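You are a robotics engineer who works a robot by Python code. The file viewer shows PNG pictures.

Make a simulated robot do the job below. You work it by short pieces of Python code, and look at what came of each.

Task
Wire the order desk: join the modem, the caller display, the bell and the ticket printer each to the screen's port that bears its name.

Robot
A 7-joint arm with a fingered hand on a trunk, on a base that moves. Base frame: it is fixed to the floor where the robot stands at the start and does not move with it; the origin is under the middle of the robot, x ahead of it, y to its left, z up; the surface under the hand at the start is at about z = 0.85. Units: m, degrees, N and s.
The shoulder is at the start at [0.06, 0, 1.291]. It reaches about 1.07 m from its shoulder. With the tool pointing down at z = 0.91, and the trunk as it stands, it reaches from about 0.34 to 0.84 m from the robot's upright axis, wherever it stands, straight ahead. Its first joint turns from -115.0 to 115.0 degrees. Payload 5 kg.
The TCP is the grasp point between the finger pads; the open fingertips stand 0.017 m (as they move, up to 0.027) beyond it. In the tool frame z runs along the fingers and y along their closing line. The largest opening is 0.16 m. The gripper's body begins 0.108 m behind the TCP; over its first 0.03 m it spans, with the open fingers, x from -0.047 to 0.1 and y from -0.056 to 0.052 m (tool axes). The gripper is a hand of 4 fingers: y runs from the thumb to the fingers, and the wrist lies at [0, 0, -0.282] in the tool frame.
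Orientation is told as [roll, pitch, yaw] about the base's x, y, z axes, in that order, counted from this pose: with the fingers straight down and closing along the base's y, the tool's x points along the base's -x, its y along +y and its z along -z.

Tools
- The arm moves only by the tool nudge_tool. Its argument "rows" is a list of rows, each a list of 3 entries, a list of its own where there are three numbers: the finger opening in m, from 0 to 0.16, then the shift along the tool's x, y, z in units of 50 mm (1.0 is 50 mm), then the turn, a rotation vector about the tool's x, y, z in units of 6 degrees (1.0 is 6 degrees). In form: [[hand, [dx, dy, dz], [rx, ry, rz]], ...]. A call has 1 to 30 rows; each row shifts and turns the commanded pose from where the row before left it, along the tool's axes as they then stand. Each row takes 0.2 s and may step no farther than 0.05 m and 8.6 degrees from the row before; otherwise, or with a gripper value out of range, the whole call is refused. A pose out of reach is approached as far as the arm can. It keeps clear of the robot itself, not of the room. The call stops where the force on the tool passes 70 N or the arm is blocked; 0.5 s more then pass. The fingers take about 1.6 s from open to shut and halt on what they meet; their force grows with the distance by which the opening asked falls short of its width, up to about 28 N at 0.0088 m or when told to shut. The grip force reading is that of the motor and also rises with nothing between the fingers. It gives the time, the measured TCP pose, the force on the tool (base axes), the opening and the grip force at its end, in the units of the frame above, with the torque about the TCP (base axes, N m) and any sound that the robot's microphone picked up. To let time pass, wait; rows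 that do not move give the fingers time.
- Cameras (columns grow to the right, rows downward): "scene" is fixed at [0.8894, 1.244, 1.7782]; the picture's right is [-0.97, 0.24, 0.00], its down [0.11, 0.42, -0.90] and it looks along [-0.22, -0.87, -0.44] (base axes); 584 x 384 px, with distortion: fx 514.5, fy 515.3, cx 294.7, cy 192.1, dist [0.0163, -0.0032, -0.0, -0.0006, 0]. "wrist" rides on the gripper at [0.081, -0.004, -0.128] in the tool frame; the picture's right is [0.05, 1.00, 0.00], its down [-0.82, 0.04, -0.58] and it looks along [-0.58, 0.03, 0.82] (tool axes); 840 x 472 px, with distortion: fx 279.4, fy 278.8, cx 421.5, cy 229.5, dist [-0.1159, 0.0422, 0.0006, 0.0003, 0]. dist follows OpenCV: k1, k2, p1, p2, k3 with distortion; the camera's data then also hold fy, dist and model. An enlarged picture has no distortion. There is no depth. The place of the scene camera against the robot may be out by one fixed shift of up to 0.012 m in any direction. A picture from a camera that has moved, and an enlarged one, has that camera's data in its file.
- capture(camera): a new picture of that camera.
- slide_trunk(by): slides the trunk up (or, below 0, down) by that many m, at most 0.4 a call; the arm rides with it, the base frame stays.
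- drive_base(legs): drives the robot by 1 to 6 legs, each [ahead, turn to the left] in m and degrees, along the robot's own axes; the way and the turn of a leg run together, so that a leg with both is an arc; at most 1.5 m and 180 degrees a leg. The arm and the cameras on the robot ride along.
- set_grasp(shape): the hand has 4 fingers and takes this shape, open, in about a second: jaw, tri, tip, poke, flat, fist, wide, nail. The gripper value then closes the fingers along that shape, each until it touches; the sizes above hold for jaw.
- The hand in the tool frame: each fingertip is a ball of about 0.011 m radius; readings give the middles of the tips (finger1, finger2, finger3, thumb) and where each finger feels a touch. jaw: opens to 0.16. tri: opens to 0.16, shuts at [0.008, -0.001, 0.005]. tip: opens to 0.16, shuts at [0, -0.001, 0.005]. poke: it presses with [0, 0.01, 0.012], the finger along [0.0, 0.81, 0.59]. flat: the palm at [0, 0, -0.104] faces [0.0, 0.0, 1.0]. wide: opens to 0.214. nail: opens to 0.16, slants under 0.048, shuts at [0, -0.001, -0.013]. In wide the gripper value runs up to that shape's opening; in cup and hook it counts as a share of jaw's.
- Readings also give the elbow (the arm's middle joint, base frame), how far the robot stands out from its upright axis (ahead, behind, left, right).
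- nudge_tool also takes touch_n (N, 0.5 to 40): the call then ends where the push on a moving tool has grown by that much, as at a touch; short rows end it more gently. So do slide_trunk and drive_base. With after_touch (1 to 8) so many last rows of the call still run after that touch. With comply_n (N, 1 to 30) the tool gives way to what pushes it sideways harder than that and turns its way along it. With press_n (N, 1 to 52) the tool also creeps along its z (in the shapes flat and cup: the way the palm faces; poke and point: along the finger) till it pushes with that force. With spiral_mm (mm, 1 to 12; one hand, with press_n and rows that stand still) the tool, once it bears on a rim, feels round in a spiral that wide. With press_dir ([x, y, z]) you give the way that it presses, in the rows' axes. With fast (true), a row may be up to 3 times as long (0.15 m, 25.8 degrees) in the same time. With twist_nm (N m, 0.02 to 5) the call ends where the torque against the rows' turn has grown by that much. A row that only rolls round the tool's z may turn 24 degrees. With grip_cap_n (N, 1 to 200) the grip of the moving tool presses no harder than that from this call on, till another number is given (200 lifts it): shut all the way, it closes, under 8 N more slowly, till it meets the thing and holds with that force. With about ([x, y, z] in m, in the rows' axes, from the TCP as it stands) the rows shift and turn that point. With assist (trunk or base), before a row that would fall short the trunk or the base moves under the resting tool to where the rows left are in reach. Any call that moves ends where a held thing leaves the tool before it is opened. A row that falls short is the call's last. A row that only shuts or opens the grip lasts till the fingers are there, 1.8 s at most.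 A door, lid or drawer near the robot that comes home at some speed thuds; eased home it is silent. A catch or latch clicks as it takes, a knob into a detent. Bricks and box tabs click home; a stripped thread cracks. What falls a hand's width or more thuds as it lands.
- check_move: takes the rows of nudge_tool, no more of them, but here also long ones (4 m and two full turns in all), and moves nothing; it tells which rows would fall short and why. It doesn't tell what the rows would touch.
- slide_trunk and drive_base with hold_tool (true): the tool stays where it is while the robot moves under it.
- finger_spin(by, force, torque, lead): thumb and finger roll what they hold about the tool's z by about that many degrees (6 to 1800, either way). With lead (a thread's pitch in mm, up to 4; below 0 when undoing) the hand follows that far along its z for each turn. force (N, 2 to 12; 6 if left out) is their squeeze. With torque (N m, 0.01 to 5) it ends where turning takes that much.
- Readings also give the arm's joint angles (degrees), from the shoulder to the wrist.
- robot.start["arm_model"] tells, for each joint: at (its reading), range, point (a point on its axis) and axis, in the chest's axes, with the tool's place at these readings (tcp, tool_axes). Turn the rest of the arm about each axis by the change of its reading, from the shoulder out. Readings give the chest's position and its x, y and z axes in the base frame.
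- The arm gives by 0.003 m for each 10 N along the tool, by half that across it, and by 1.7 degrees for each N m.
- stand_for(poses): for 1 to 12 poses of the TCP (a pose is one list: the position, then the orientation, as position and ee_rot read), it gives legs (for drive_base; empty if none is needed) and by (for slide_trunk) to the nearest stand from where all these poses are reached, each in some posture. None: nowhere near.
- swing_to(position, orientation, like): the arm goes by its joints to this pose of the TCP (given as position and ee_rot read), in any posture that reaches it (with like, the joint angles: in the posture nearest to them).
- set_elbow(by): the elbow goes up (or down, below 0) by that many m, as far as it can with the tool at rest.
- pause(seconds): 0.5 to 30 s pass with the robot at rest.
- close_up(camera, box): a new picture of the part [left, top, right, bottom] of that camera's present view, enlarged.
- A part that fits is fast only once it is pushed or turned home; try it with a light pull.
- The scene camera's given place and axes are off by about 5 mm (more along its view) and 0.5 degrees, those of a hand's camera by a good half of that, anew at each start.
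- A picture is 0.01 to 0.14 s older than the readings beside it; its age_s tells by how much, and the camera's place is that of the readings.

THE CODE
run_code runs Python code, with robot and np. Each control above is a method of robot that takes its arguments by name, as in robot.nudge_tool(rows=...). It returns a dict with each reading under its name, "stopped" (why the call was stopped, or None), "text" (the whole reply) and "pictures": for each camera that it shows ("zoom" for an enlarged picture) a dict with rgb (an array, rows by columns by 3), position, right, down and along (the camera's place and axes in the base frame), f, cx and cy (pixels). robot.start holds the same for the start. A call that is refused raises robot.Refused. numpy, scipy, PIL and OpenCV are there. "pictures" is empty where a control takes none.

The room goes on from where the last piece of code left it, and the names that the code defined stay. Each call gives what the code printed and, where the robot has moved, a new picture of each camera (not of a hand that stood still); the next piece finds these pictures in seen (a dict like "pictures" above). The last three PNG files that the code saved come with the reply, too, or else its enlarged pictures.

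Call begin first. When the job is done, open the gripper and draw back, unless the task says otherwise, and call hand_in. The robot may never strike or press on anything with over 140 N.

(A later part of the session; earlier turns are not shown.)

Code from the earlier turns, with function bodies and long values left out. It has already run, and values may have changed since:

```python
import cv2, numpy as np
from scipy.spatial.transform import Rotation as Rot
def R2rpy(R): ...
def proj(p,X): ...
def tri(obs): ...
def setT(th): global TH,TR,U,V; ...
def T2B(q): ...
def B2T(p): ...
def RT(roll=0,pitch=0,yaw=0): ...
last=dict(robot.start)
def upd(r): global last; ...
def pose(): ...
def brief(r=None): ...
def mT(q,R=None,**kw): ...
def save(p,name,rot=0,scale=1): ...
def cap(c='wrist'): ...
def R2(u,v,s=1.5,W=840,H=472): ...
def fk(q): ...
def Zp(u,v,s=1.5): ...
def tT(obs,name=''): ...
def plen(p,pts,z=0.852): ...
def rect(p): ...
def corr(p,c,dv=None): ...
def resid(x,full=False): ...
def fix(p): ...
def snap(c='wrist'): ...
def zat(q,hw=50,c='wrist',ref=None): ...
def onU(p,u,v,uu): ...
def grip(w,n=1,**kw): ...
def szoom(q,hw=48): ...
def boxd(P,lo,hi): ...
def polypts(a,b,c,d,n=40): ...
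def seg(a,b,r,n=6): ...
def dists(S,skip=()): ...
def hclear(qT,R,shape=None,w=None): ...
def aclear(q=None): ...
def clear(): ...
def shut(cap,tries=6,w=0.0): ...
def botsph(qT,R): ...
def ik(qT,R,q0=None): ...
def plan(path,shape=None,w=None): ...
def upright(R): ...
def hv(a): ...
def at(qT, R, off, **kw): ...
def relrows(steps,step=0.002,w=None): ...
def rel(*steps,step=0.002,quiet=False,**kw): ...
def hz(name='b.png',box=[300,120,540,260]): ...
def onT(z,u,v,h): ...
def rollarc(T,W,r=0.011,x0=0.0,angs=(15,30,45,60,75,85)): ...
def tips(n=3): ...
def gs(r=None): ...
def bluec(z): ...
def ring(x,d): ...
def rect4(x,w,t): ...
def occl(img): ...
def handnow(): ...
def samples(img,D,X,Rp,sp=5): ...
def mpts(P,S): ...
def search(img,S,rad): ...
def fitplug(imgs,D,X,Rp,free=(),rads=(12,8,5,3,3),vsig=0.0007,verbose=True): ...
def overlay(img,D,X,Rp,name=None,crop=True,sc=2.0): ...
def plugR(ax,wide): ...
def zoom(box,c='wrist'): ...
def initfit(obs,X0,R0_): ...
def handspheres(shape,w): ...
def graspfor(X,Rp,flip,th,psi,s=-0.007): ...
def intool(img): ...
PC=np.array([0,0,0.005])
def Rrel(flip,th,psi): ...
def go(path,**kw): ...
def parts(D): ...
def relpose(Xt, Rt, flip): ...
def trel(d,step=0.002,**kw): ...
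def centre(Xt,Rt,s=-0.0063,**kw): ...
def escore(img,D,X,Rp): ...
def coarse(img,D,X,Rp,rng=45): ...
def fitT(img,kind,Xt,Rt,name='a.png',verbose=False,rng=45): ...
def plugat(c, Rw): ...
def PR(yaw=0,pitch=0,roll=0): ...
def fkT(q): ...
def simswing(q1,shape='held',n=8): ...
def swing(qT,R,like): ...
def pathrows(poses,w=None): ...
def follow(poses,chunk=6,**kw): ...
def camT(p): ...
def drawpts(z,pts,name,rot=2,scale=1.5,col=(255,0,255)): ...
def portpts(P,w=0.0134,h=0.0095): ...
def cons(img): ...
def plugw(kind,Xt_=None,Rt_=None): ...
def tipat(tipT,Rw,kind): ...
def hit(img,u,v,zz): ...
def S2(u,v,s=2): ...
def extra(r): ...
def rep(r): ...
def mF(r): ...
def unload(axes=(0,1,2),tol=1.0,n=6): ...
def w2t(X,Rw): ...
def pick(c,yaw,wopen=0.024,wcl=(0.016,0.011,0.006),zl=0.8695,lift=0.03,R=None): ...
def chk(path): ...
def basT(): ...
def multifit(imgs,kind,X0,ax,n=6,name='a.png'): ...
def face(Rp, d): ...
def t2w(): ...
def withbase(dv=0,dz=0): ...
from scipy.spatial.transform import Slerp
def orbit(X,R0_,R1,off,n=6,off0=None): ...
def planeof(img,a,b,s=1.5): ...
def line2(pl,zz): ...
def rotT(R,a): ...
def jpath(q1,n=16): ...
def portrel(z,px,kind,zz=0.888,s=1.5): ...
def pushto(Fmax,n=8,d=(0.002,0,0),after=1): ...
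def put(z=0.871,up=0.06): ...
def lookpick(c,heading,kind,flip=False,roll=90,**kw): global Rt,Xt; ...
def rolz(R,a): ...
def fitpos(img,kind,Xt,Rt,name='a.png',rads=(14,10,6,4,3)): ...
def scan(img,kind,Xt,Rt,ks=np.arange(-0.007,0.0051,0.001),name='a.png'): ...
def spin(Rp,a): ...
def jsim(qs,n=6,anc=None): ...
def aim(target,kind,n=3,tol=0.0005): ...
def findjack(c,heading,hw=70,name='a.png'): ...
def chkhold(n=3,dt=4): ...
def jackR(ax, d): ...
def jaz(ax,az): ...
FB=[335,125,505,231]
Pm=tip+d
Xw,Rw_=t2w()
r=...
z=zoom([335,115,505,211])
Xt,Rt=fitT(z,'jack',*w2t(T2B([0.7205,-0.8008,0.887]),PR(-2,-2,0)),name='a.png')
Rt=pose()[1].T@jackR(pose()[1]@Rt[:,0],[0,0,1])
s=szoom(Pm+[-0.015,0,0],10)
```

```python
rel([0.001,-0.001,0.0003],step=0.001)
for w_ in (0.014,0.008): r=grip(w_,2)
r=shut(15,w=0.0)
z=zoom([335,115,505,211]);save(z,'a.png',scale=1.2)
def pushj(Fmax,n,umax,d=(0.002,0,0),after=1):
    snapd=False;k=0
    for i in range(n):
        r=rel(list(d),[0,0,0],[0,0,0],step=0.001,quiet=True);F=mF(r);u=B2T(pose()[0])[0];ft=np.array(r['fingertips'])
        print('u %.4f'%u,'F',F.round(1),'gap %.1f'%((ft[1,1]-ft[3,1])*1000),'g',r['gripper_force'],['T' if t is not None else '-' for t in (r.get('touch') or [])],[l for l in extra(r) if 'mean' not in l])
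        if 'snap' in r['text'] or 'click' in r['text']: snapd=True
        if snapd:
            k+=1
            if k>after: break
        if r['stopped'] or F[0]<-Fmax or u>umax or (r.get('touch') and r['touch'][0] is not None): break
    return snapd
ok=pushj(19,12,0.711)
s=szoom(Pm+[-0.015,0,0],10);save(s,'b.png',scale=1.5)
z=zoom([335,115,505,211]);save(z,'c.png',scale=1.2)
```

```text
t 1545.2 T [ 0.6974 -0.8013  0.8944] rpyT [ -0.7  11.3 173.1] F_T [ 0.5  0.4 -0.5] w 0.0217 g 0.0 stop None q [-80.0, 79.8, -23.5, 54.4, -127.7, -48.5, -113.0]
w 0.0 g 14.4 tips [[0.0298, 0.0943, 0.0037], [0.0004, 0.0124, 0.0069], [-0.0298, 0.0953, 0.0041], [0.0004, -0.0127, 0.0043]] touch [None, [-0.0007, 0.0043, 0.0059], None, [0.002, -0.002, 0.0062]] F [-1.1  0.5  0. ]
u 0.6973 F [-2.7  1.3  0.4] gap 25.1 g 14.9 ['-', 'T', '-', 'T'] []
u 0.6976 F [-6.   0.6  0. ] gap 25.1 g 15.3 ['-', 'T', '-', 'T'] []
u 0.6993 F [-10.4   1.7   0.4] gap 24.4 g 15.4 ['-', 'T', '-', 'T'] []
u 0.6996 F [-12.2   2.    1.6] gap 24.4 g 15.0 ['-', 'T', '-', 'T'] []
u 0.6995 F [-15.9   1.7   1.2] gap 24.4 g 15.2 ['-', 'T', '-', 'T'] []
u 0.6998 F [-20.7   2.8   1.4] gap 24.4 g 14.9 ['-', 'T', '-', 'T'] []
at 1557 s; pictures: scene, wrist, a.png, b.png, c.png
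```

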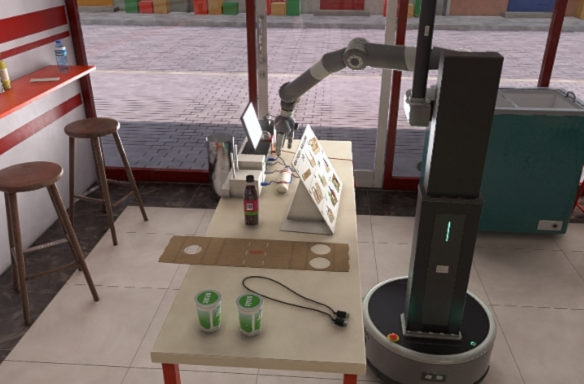

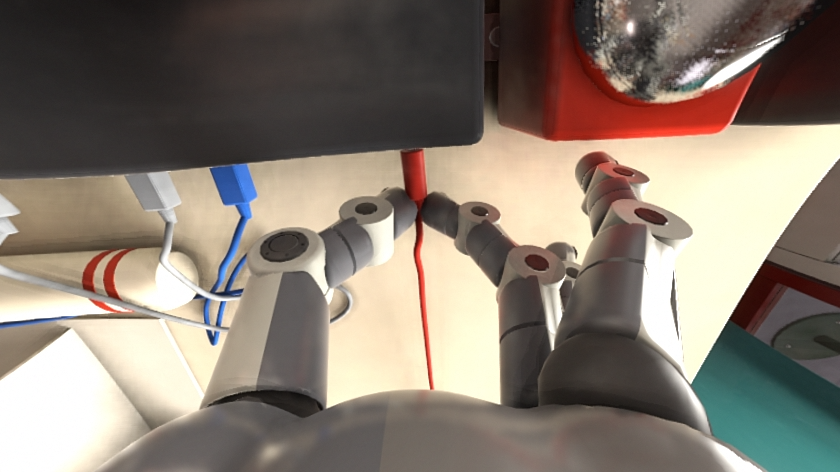

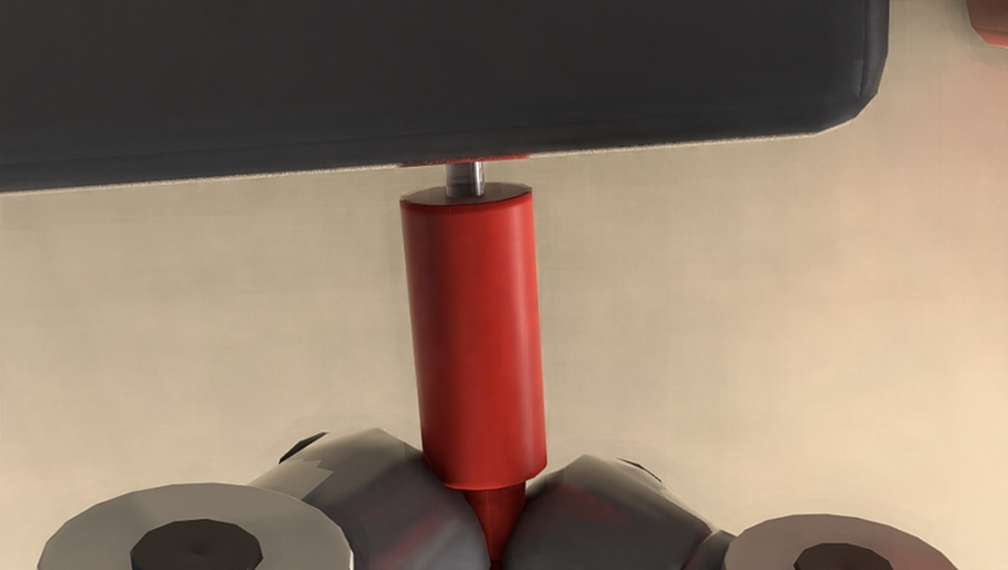

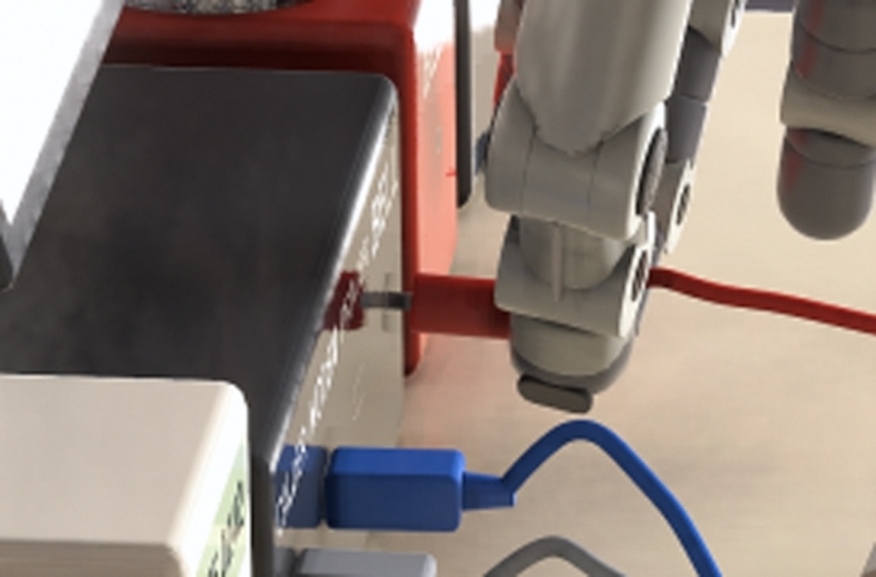

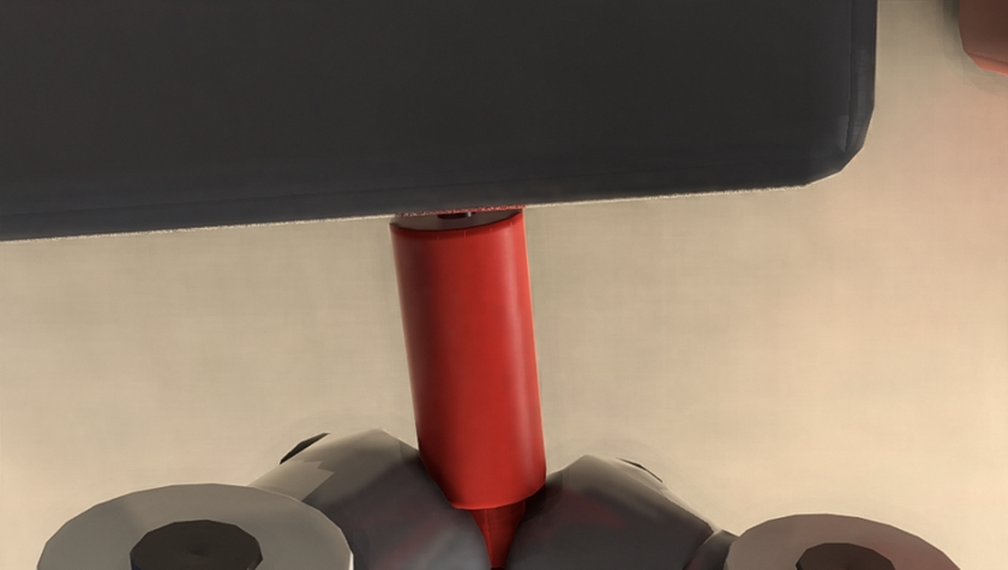

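```python
rel([-0.009,0.0008,0.0003],step=0.002)
q=B2T(pose()[0]);go([(q+[-0.001,0.0003,0],RT(0,11.5,177.5))],step=0.001,ang=1.5)
def pushz(Fmax,n,umax,du=0.0016,k=0.00025,after=1,stop_idle=True):
    snapd=False;kk=0;lat=np.zeros(3)
    for i in range(n):
        d=np.array([du,0,0])+lat
        r=rel(list(d),[0,0,0],[0,0,0],[0,0,0],step=0.0012,quiet=True);F=mF(r);p=B2T(pose()[0]);ft=np.array(r['fingertips'])
        lat=np.array([0,F[1],F[2]])*k;lat[np.abs(F)<0.5]=0
        print(p.round(4),'F',F.round(1),'gap %.1f'%((ft[1,1]-ft[3,1])*1000),['T' if t is not None else '-' for t in (r.get('touch') or [])],[l for l in extra(r) if 'mean' not in l])
        if 'snap' in r['text'] or 'click' in r['text']: snapd=True
        if snapd:
            kk+=1
            if kk>after: break
        if r['stopped'] or F[0]<-Fmax or p[0]>umax or (stop_idle and r.get('touch') and r['touch'][0] is not None): break
    return snapd
z=zoom([335,115,505,211]);save(z,'a.png',scale=1.2)
ok=pushz(21,12,0.709)
s=szoom(Pm+[-0.015,0,0],10);save(s,'b.png',scale=1.5)
z=zoom([335,115,505,211]);save(z,'c.png',scale=1.2)
```

```text
t 1557.9 T [ 0.6991 -0.8005  0.8948] rpyT [ -0.7  11.2 173.3] F_T [-2.5 -0.5  1.2] w 0.0 g 14.7 stop None q [-80.0, 80.1, -23.7, 53.7, -127.7, -49.0, -112.5]
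    touch: [-, [-0.0004, 0.0045, 0.0058], -, [0.0022, -0.0024, 0.0067]]
t 1559.0 T [ 0.6989 -0.8009  0.8945] rpyT [ -0.1  11.5 177.1] F_T [-1.1  0.2 -0.2] w 0.0 g 15.2 stop None q [-79.6, 79.9, -22.9, 54.1, -128.1, -48.5, -117.0]
    touch: [-, [0.0017, 0.0043, 0.0066], -, [0.0003, -0.0018, 0.006]]
hand {'bell': 0.0074, 'dome': 0.0148, 'table': 0.0236, 'printer': 0.0255} arm {'panel': 0.1422, 'sign': 0.1791, 'dome': 0.1824, 'screen': 0.1949} [ 0.367 -0.622  1.391]
[ 0.6992 -0.8004  0.8943] F [-4.1 -0.8  0.4] gap 23.6 ['-', 'T', '-', 'T'] []
[ 0.6994 -0.8006  0.8943] F [-6.5  0.1  0.1] gap 23.6 ['-', 'T', '-', 'T'] []
[ 0.6991 -0.801   0.8938] F [-9.   0.1  0.5] gap 23.6 ['-', 'T', '-', 'T'] []
[ 0.7008 -0.8016  0.8927] F [-12.7   0.7   1.5] gap 23.6 ['-', 'T', '-', 'T'] []
[ 0.7011 -0.8016  0.8929] F [-14.    0.5   1. ] gap 23.6 ['-', 'T', '-', 'T'] []
[ 0.7013 -0.8011  0.893 ] F [-16.    0.6   0.7] gap 23.6 ['-', 'T', '-', 'T'] []
[ 0.7044 -0.8018  0.8943] F [-12.2   0.    0.8] gap 23.6 ['T', 'T', '-', 'T'] ['heard: snap']
at 1569 s; pictures: scene, wrist, a.png, b.png, c.png
```

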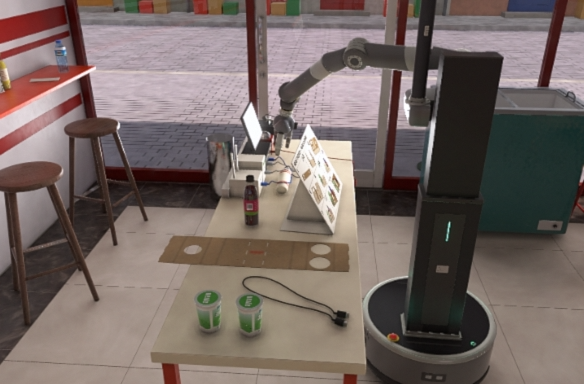

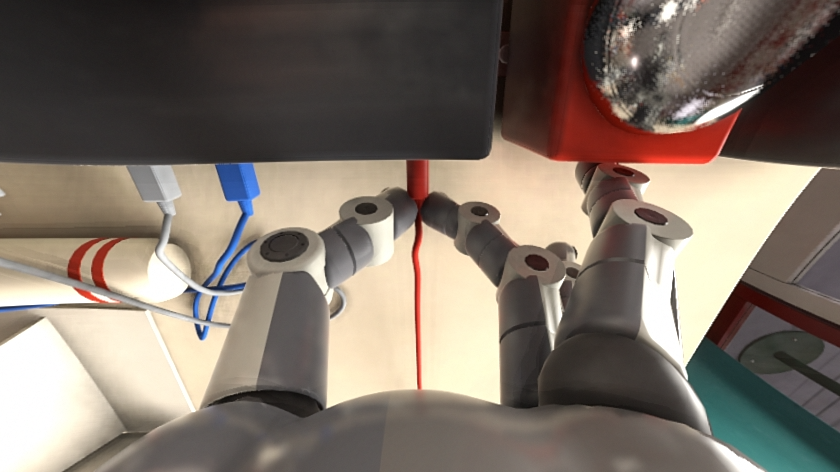

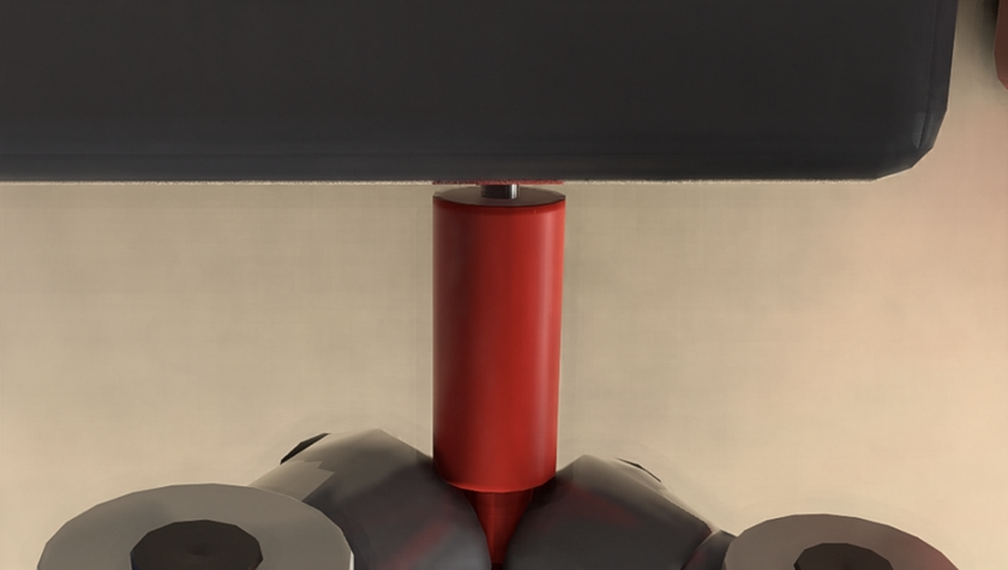

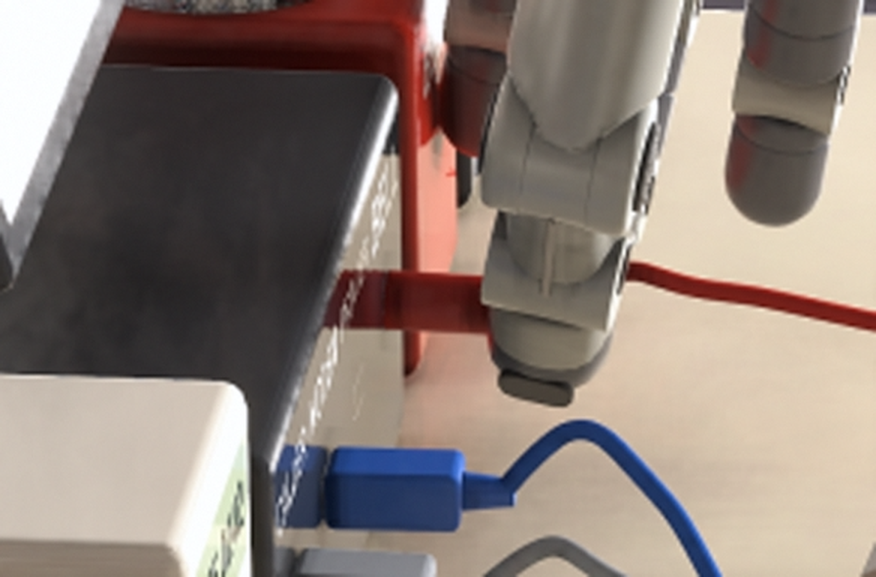

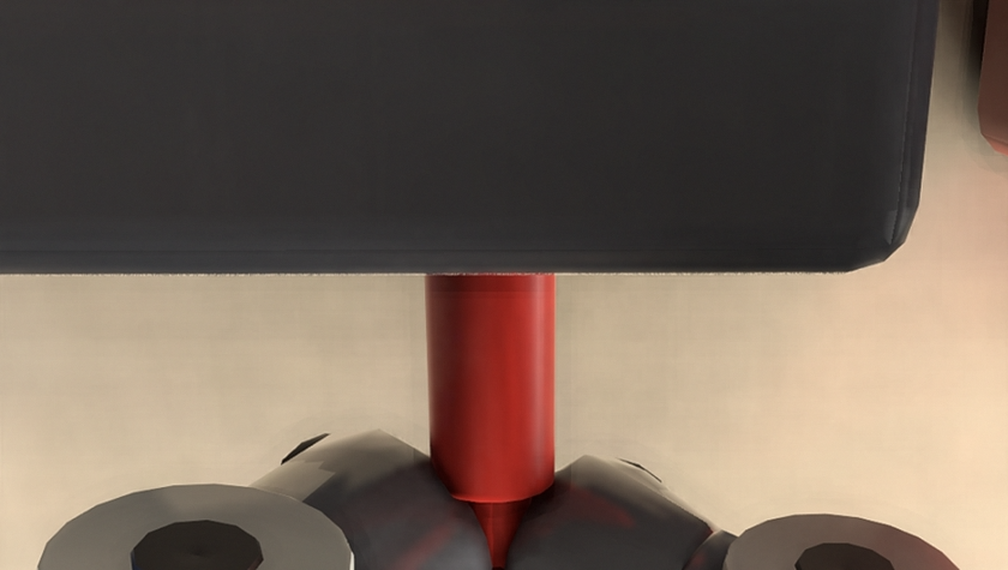

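```python
rel([-0.004,0,0],step=0.002)
for w_ in (0.006,0.012,0.022): r=grip(w_,2,grip_cap_n=200)
rel([-0.012,0,0.0],[0,0,0.04],step=0.005)
go([([0.668,-0.80,0.96],RT(0,6,178))],step=0.008)
z=zat([0.733,-0.802,0.888],hw=50);print(camT(z));save(z,'a.png',scale=1.2)
s=szoom([0.35,-0.83,0.80],50);save(s,'b.png',scale=1.5)
```

```text
t 1569.7 T [ 0.7051 -0.7998  0.8947] rpyT [ -0.1  11.3 177.2] F_T [-5.   0.   0.8] w 0.0 g 15.1 stop None q [-79.5, 81.0, -23.3, 51.5, -128.2, -50.2, -115.1]
    touch: [-, [0.0008, 0.0043, 0.0062], -, [0.0007, -0.0013, 0.006]]
t 1577.1 T [ 0.6945 -0.7993  0.9332] rpyT [ -0.3  11.7 177.4] F_T [ 0.3  0.1 -0.3] w 0.0207 g 0.0 stop None q [-80.4, 74.4, -23.3, 59.3, -128.0, -49.1, -118.1]
t 1578.5 T [ 0.669  -0.7998  0.9634] rpyT [  0.2   6.2 177.7] F_T [-0.2 -0.9  0.9] w 0.0207 g 0.0 stop None q [-81.7, 71.5, -25.5, 60.9, -129.9, -56.8, -113.0]
hand {'dome': 0.0425, 'bell': 0.0473, 'printer': 0.0503, 'screen': 0.0659} arm {'panel': 0.1782, 'sign': 0.2215, 'dome': 0.2498, 'screen': 0.2658} [ 0.359 -0.609  1.449]
[ 0.7366 -0.802   1.0997]
at 1578 s; pictures: scene, wrist, a.png, b.png
```

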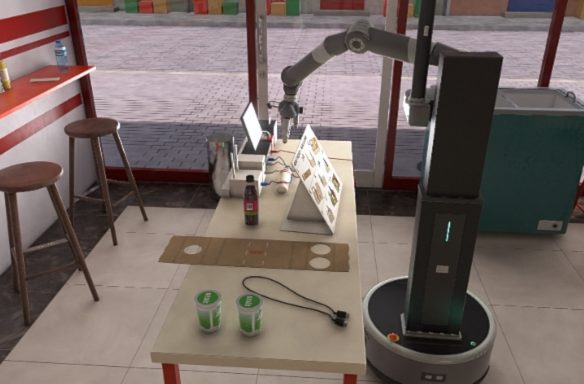

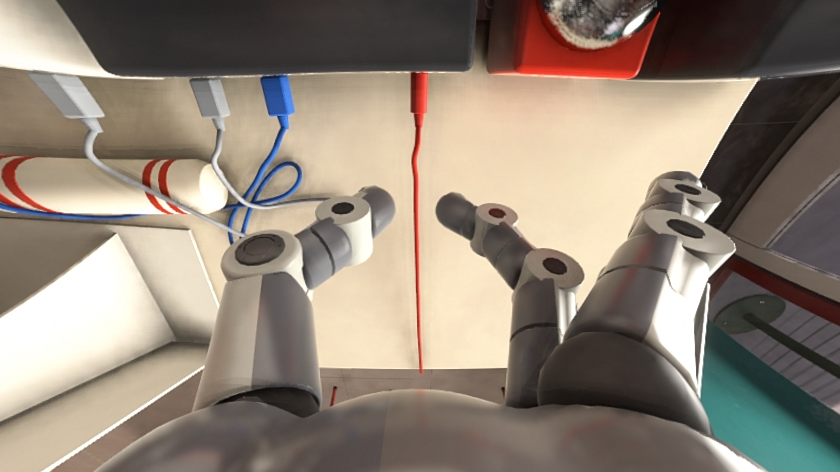

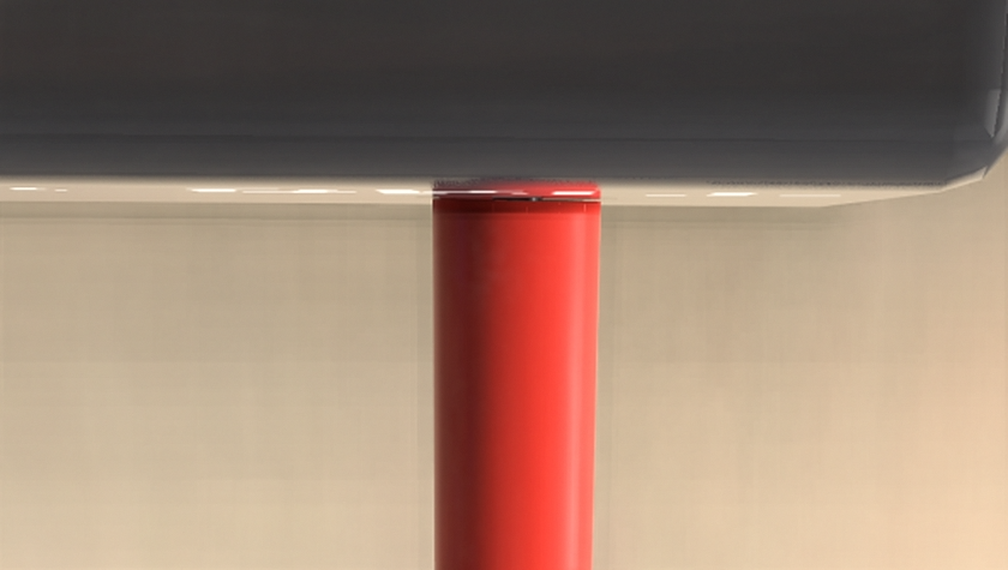

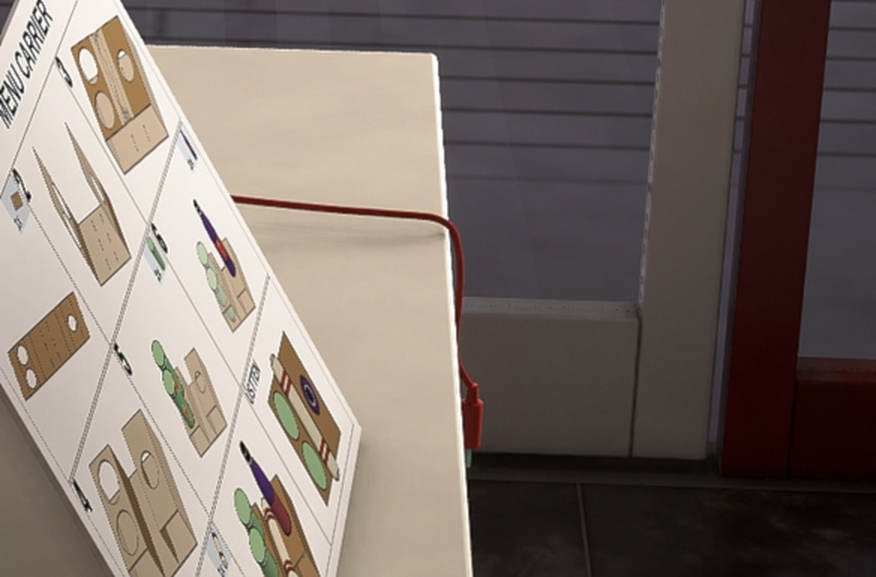

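```python
XA=T2B([0.343,-0.81,0.735]);RA=jaz(T2B([0,0,-1]),210)
q,R=graspfor(XA,RA,True,12,8,s=-0.007);qb=q-TR.T@R[:,2]*0.06;print(q,R2rpy(TR.T@R))
pp=[([0.55,-0.84,1.02],RT(0,0,178)),([0.52,-0.85,1.02],RT(0,0,115)),([0.50,-0.86,1.02],RT(0,0,50)),([0.40,-0.87,1.0],RT(10,-28,25)),([0.27,-0.87,0.95],RT(15,-52,18)),([0.24,-0.86,0.82],Slerp([0,1],Rot.from_matrix([RT(15,-52,18),R]))(0.6).as_matrix()),(qb,R)]
plan(pp+[(q,R)],w=0.026);chk(pp)
```

```text
[ 0.339  -0.8128  0.743 ] [ 37.5573 -75.6104  -3.2151]
[ 0.55 -0.84  1.02] err 0.0 [ -80.   58.  -28.   81. -133.  -57. -122.] H {'table': 0.1505, 'printer': 0.1645, 'dome': 0.1716, 'bell': 0.1766} A {'sign': 0.2761, 'panel': 0.2843, 'dome': 0.3349, 'printer': 0.3417}
[ 0.52 -0.85  1.02] err 0.0 [ -85.   59.  -37.   86. -122.  -58.  -68.] H {'table': 0.1505, 'dome': 0.1976, 'screen': 0.2028, 'bell': 0.2042} A {'sign': 0.286, 'panel': 0.3098, 'dome': 0.3502, 'printer': 0.3542}
[ 0.5  -0.86  1.02] err 0.0 [ -88.   60.  -44.   89. -114.  -60.   -9.] H {'table': 0.1505, 'sign': 0.2074, 'printer': 0.2153, 'dome': 0.2178} A {'sign': 0.2968, 'panel': 0.3274, 'dome': 0.3613, 'printer': 0.3628}
[ 0.4  -0.87  1.  ] err 0.0 [-62.  56. -32. 102. -89. -71. -24.] H {'table': 0.1261, 'leg': 0.2125, 'sign': 0.2362, 'bell': 0.321} A {'table': 0.3337, 'leg': 0.3711, 'sign': 0.4322, 'printer': 0.458}
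[ 0.27 -0.87  0.95] err 0.0 [-33.  68. -23. 104. -78. -91. -47.] H {'table': 0.1017, 'leg': 0.1909, 'sign': 0.3007, 'wrap': 0.4258} A {'table': 0.314, 'leg': 0.349, 'sign': 0.5131, 'printer': 0.6071}
[ 0.24 -0.86  0.82] err 0.0 [ -18.   94.  -14.   79.  -76. -102.  -46.] H {'table': 0.085, 'leg': 0.1546, 'sign': 0.293, 'wrap': 0.4448} A {'table': 0.273, 'leg': 0.2986, 'sign': 0.51, 'printer': 0.6431}
[ 0.291 -0.847  0.755] err 0.0 [ -15.  112.   -6.   54.  -75. -108.  -35.] H {'table': 0.0728, 'leg': 0.1232, 'sign': 0.263, 'wrap': 0.4057} A {'table': 0.2268, 'leg': 0.246, 'sign': 0.4813, 'printer': 0.6134}
[ 0.339 -0.813  0.743] err 0.0 [ -20.  113.   -4.   56.  -73. -103.  -39.] H {'table': 0.0566, 'leg': 0.1272, 'sign': 0.2132, 'wrap': 0.3519} A {'table': 0.1794, 'leg': 0.2041, 'sign': 0.4489, 'printer': 0.5662}
every row is in reach
fingertips at the last pose, as now bent (base frame): [[-0.047, -0.779, 0.749], [0.006, -0.874, 0.758], [-0.033, -0.785, 0.807], [0.016, -0.918, 0.751]]
at 1578 s; pictures: scene, wrist
```

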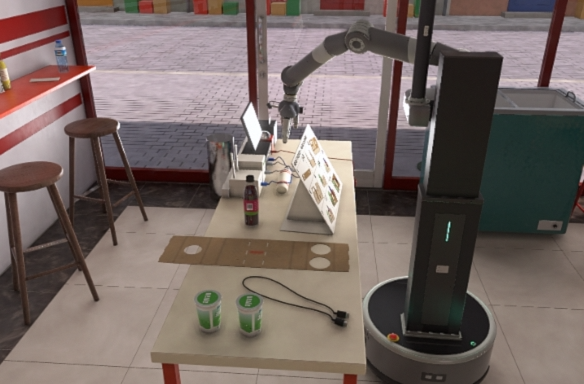

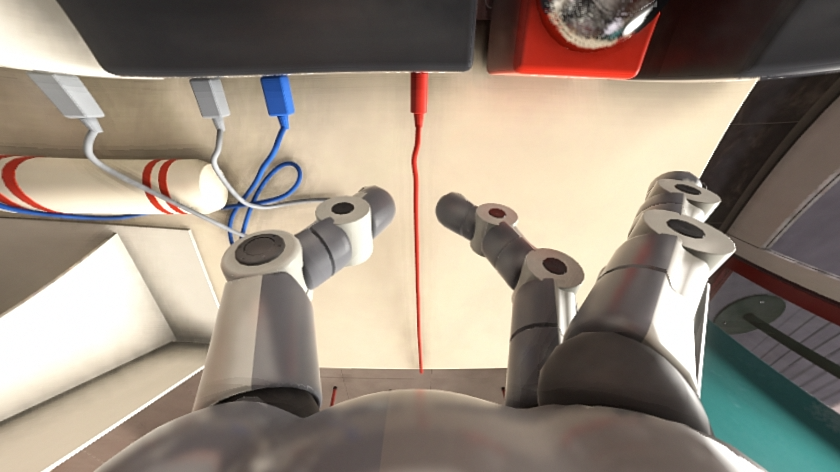

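```python
ok=go(pp[:-1],step=0.02,ang=7,w=0.024)
za=zat(B2T(XA),hw=70)
ok=go(pp[-1:],step=0.012,ang=5)
zb=zat(B2T(XA),hw=80);save(za,'b.png',scale=1);save(zb,'c.png',scale=1)
```

```text
t 1580.3 T [ 0.5487 -0.8403  1.0208] rpyT [  0.   -0.2 178.1] F_T [-0.   0.1  1.2] w 0.0225 g 0.0 stop None q [-80.4, 58.0, -28.3, 81.1, -132.6, -57.6, -121.9]
hand {'table': 0.1513, 'printer': 0.1658, 'dome': 0.173, 'bell': 0.178} arm {'sign': 0.2779, 'panel': 0.2849, 'dome': 0.3357, 'printer': 0.3421} [ 0.326 -0.614  1.535]
t 1582.6 T [ 0.5216 -0.8503  1.0171] rpyT [  0.1  -0.2 114.8] F_T [-0.9 -0.1 -0.3] w 0.0225 g 0.1 stop None q [-84.8, 59.1, -37.2, 85.9, -121.7, -58.3, -67.8]
hand {'table': 0.1475, 'dome': 0.1949, 'screen': 0.2012, 'bell': 0.2024} arm {'sign': 0.2865, 'panel': 0.3078, 'dome': 0.348, 'printer': 0.3517} [ 0.333 -0.593  1.531]
t 1584.9 T [ 0.499  -0.8597  1.0202] rpyT [-0.2 -0.2 50.4] F_T [0.7 0.2 0. ] w 0.0225 g 0.1 stop None q [-88.1, 60.4, -44.3, 89.7, -112.8, -60.4, -10.4]
hand {'table': 0.1506, 'sign': 0.2082, 'printer': 0.2173, 'dome': 0.2195} arm {'sign': 0.2984, 'panel': 0.3305, 'dome': 0.3636, 'printer': 0.3649} [ 0.338 -0.577  1.526]
t 1586.7 T [ 0.3996 -0.8707  1.0021] rpyT [ 10.1 -27.8  24.6] F_T [-0.2 -0.6  0.4] w 0.0225 g 0.1 stop None q [-61.0, 55.3, -30.7, 102.2, -90.8, -70.0, -23.4]
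hand {'table': 0.1284, 'leg': 0.2146, 'sign': 0.2369, 'bell': 0.3228} arm {'table': 0.3376, 'leg': 0.3749, 'sign': 0.4345, 'printer': 0.4587} [ 0.272 -0.717  1.552]
t 1588.6 T [ 0.2717 -0.8685  0.9487] rpyT [ 15.  -52.   18.5] F_T [-0.6  0.   0. ] w 0.0225 g 0.1 stop None q [-31.9, 67.5, -21.2, 103.4, -79.4, -89.3, -46.8]
hand {'table': 0.1003, 'leg': 0.1898, 'sign': 0.2988, 'wrap': 0.4242} arm {'table': 0.3114, 'leg': 0.3463, 'sign': 0.5154, 'printer': 0.6045} [ 0.167 -0.857  1.474]
t 1590.7 T [ 0.2379 -0.8628  0.8211] rpyT [ 22.8 -66.5  10.8] F_T [0.5 0.1 0.7] w 0.0225 g 0.0 stop None q [-16.9, 93.7, -13.4, 78.4, -77.8, -100.7, -46.2]
hand {'table': 0.088, 'leg': 0.1562, 'sign': 0.2962, 'wrap': 0.4474} arm {'table': 0.2745, 'leg': 0.3, 'sign': 0.5129, 'printer': 0.6474} [ 0.085 -0.901  1.297]
t 1593.1 T [ 0.2915 -0.8461  0.7541] rpyT [ 38.4 -75.5  -3.9] F_T [-0.3  0.   0.5] w 0.0225 g 0.1 stop None q [-11.4, 111.4, -1.6, 54.0, -83.4, -104.4, -35.4]
hand {'table': 0.0735, 'leg': 0.1242, 'sign': 0.2625, 'wrap': 0.4052} arm {'table': 0.2262, 'leg': 0.2455, 'sign': 0.4913, 'printer': 0.6128} [ 0.05  -0.87   1.181]
at 1593 s; pictures: scene, wrist, b.png, c.png
```

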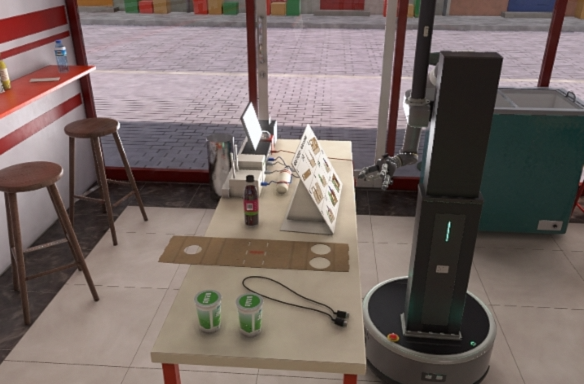

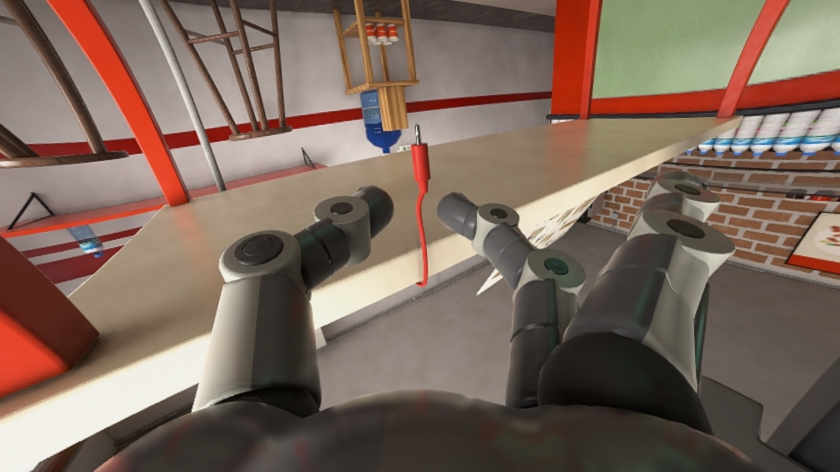

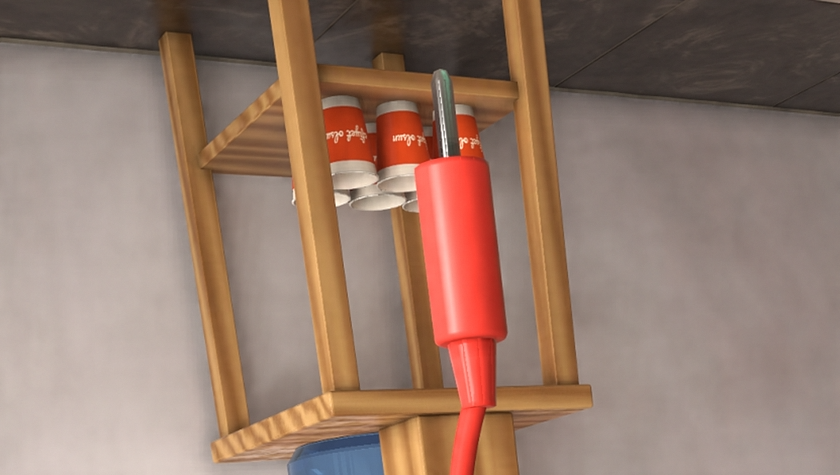

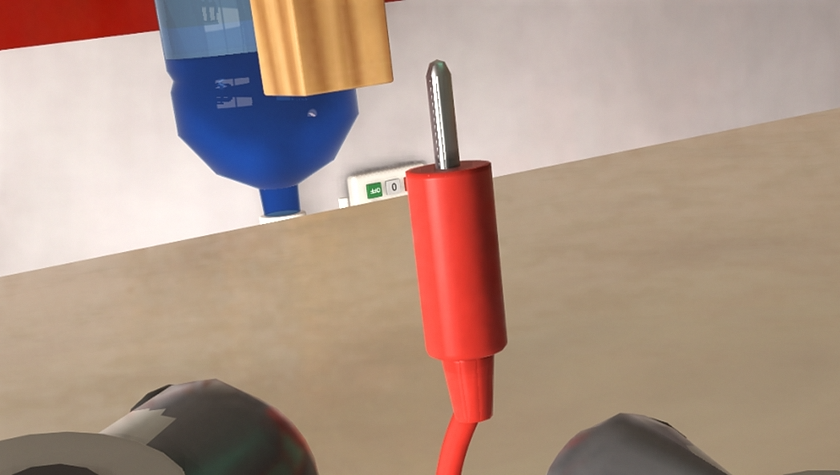

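```python
X0,res_=tri([(za,460,250),(zb,458,262)]);print(B2T(X0),res_)
X3,R3=multifit([za,zb],'jack',X0,T2B([0,0,-1]),n=2,name='a.png')
RA=jaz(R3[:,0],210);XA=X3
q,R=graspfor(XA,RA,True,13,8,s=-0.007);print(hclear(q,R,'tip',0.022))
go([(q,R)],step=0.004,touch_n=2,w=0.022)
z=zoom(FB);Xt,Rt=fitpos(z,'jack',*w2t(XA,RA),name='b.png');relpose(Xt,Rt,True)
print((Rt.T@(PC-w2t(XA,RA)[0])*1000).round(1))
```

```text
[ 0.3356 -0.8087  0.7369] [0.0003, 0.0003]
0.86 [ 0.3381 -0.8072  0.7371] [ 0.02  0.01 -1.  ] [-0.33 -0.94 -0.02]
0.86 [ 0.3381 -0.8072  0.7371] [ 0.02  0.01 -1.  ] [ 0.94 -0.33  0.01]
{'table': 0.0603, 'leg': 0.1324, 'sign': 0.213, 'wrap': 0.3554}
t 1595.3 T [ 0.3144 -0.8282  0.7488] rpyT [ 38.  -75.4  -3.7] F_T [-0.2  0.5  0.1] w 0.0209 g 0.0 stop None q [-11.9, 111.8, 2.3, 55.7, -87.5, -99.0, -38.3]
    out of reach, approached as far as the arm can: row 9 (row 9: the arm would meet the robot's body; short by 0.004 m and 0.0 degrees)
hand {'table': 0.0674, 'leg': 0.1252, 'sign': 0.2364, 'wrap': 0.3783} arm {'table': 0.2039, 'leg': 0.2257, 'sign': 0.478, 'printer': 0.5907} [ 0.054 -0.867  1.18 ]
HALT
score 0.87 pinch in plug mm [-11.2   4.5  27. ] theta 13.2 psi 8.1 roll 0.2
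[-11.3   5.9  26. ]
at 1595 s; pictures: scene, wrist, a.png, b.png
```

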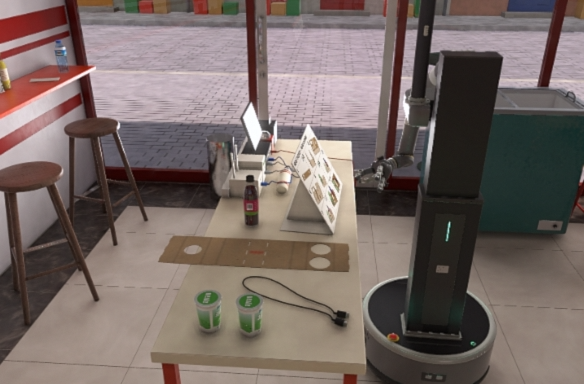

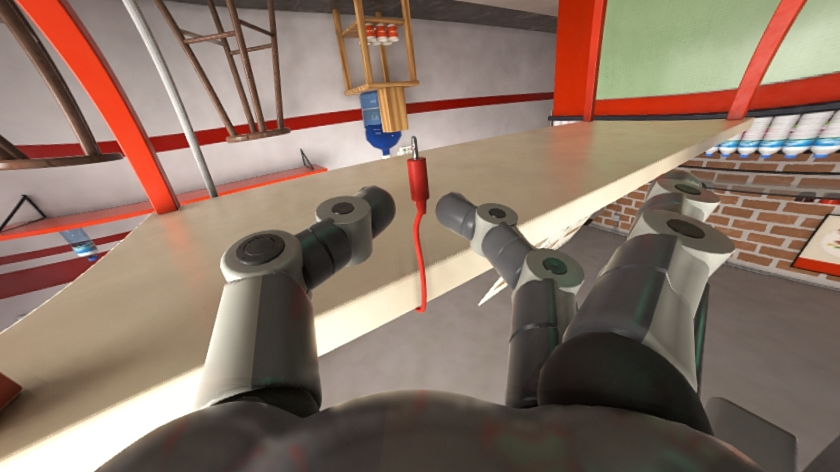

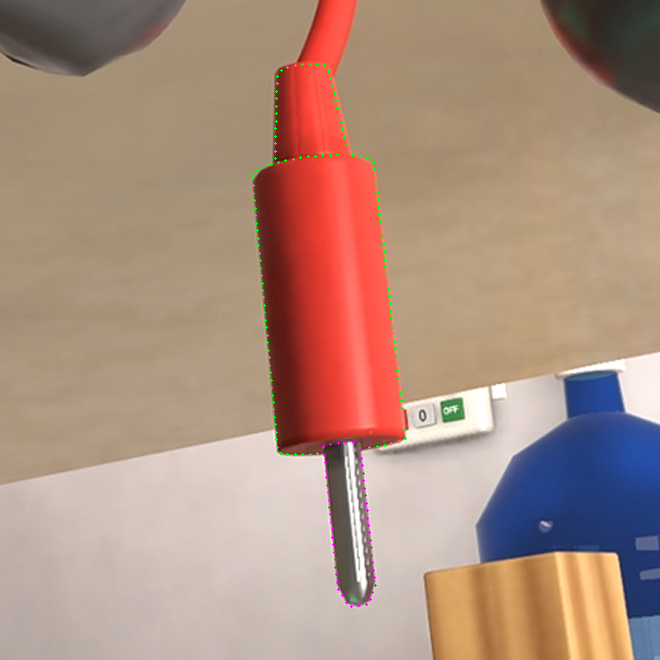

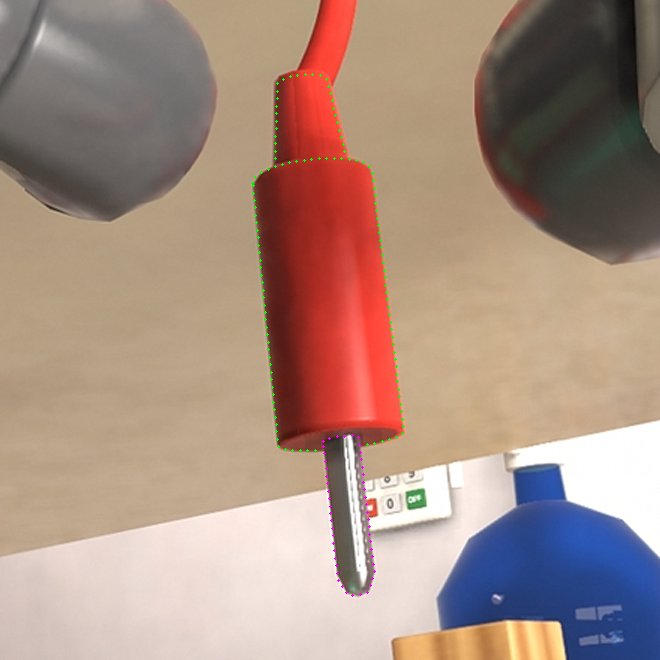

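```python
r=upd(robot.slide_trunk(by=-0.08,hold_tool=True));brief(r)
XA=XA+ (RA@np.array([0,0.0007,-0.0005]))
q,R=graspfor(XA,RA,True,13,8,s=-0.007)
go([(q,R)],step=0.004,touch_n=2,w=0.022)
z=zoom(FB);Xt,Rt=fitpos(z,'jack',*w2t(XA,RA),name='b.png');relpose(Xt,Rt,True)
print((Rt.T@(PC-w2t(XA,RA)[0])*1000).round(1))
```

```text
t 1597.2 T [ 0.3152 -0.8275  0.7496] rpyT [ 37.9 -75.8  -3.7] F_T [ 0.1 -0.7 -0.5] w 0.0209 g 0.1 stop None q [-12.1, 97.6, 1.6, 75.0, -86.7, -96.7, -44.3]
t 1598.9 T [ 0.3339 -0.8103  0.7453] rpyT [ 38.1 -75.9  -3.9] F_T [-0.5 -0.8  0.2] w 0.0209 g 0.0 stop None q [-14.1, 98.0, 2.5, 76.4, -85.7, -94.4, -46.6]
hand {'table': 0.0601, 'leg': 0.1328, 'sign': 0.2128, 'wrap': 0.3552} arm {'table': 0.1848, 'leg': 0.2102, 'sign': 0.4531, 'wrap': 0.5711} [ 0.075 -0.896  1.186]
score 0.90 pinch in plug mm [-6.8 -0.6  1.5] theta 12.8 psi 7.8 roll 0.3
[-7.3 -0.5  0.7]
at 1599 s; pictures: scene, wrist, b.png
```

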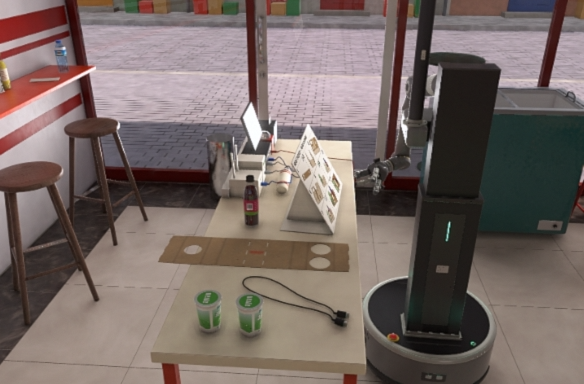

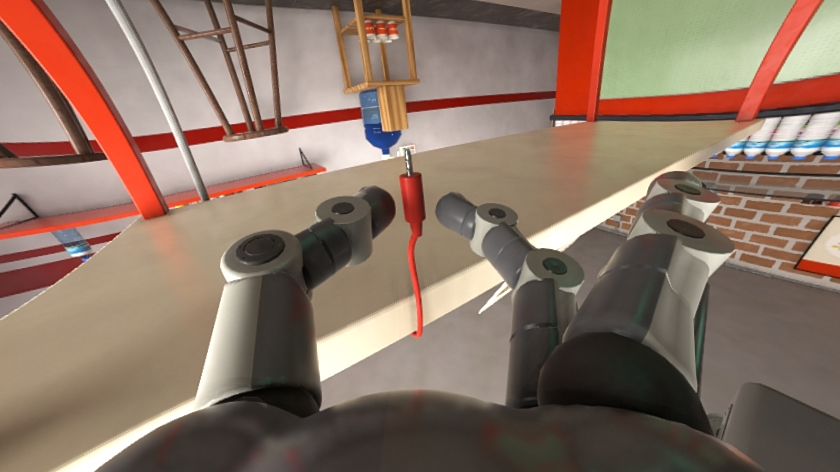

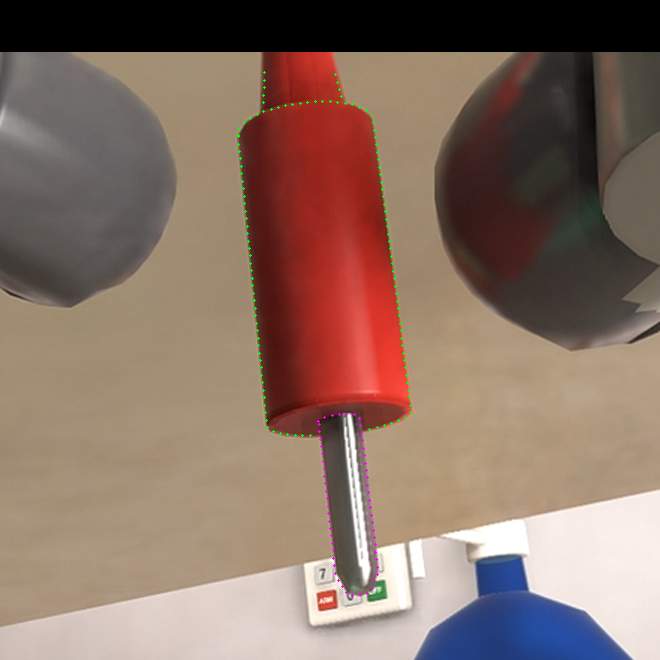

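```python
for w_ in (0.016,0.013,0.009,0.004): r=grip(w_,2)
brief(r);r=grip(0.004,3);print(r['touch'],r['fingertips'])
z=zoom(FB);Xt,Rt=fitT(z,'jack',Xt,Rt,name='b.png');relpose(Xt,Rt,True)
```

```text
t 1602.7 T [ 0.3338 -0.8105  0.7453] rpyT [ 38.  -75.9  -3.9] F_T [ 0.3  0.1 -0.7] w 0.0109 g 22.8 stop None q [-14.1, 98.0, 2.5, 76.4, -85.7, -94.4, -46.5]
    touch: [-, [0.0003, 0.0058, 0.0057], -, [-0.0001, -0.0061, 0.0045]]
[None, [0.001, 0.0054, 0.0063], None, [0.001, -0.0058, 0.004]] [[0.0305, 0.0945, 0.0036], [-0.0009, 0.0125, 0.005], [-0.0301, 0.0945, 0.0053], [-0.0004, -0.016, 0.0028]]
score 0.45 pinch in plug mm [-6.9 -0.6  1.3] theta 20.5 psi 6.4 roll 52.3
at 1603 s; pictures: scene, wrist, b.png
```

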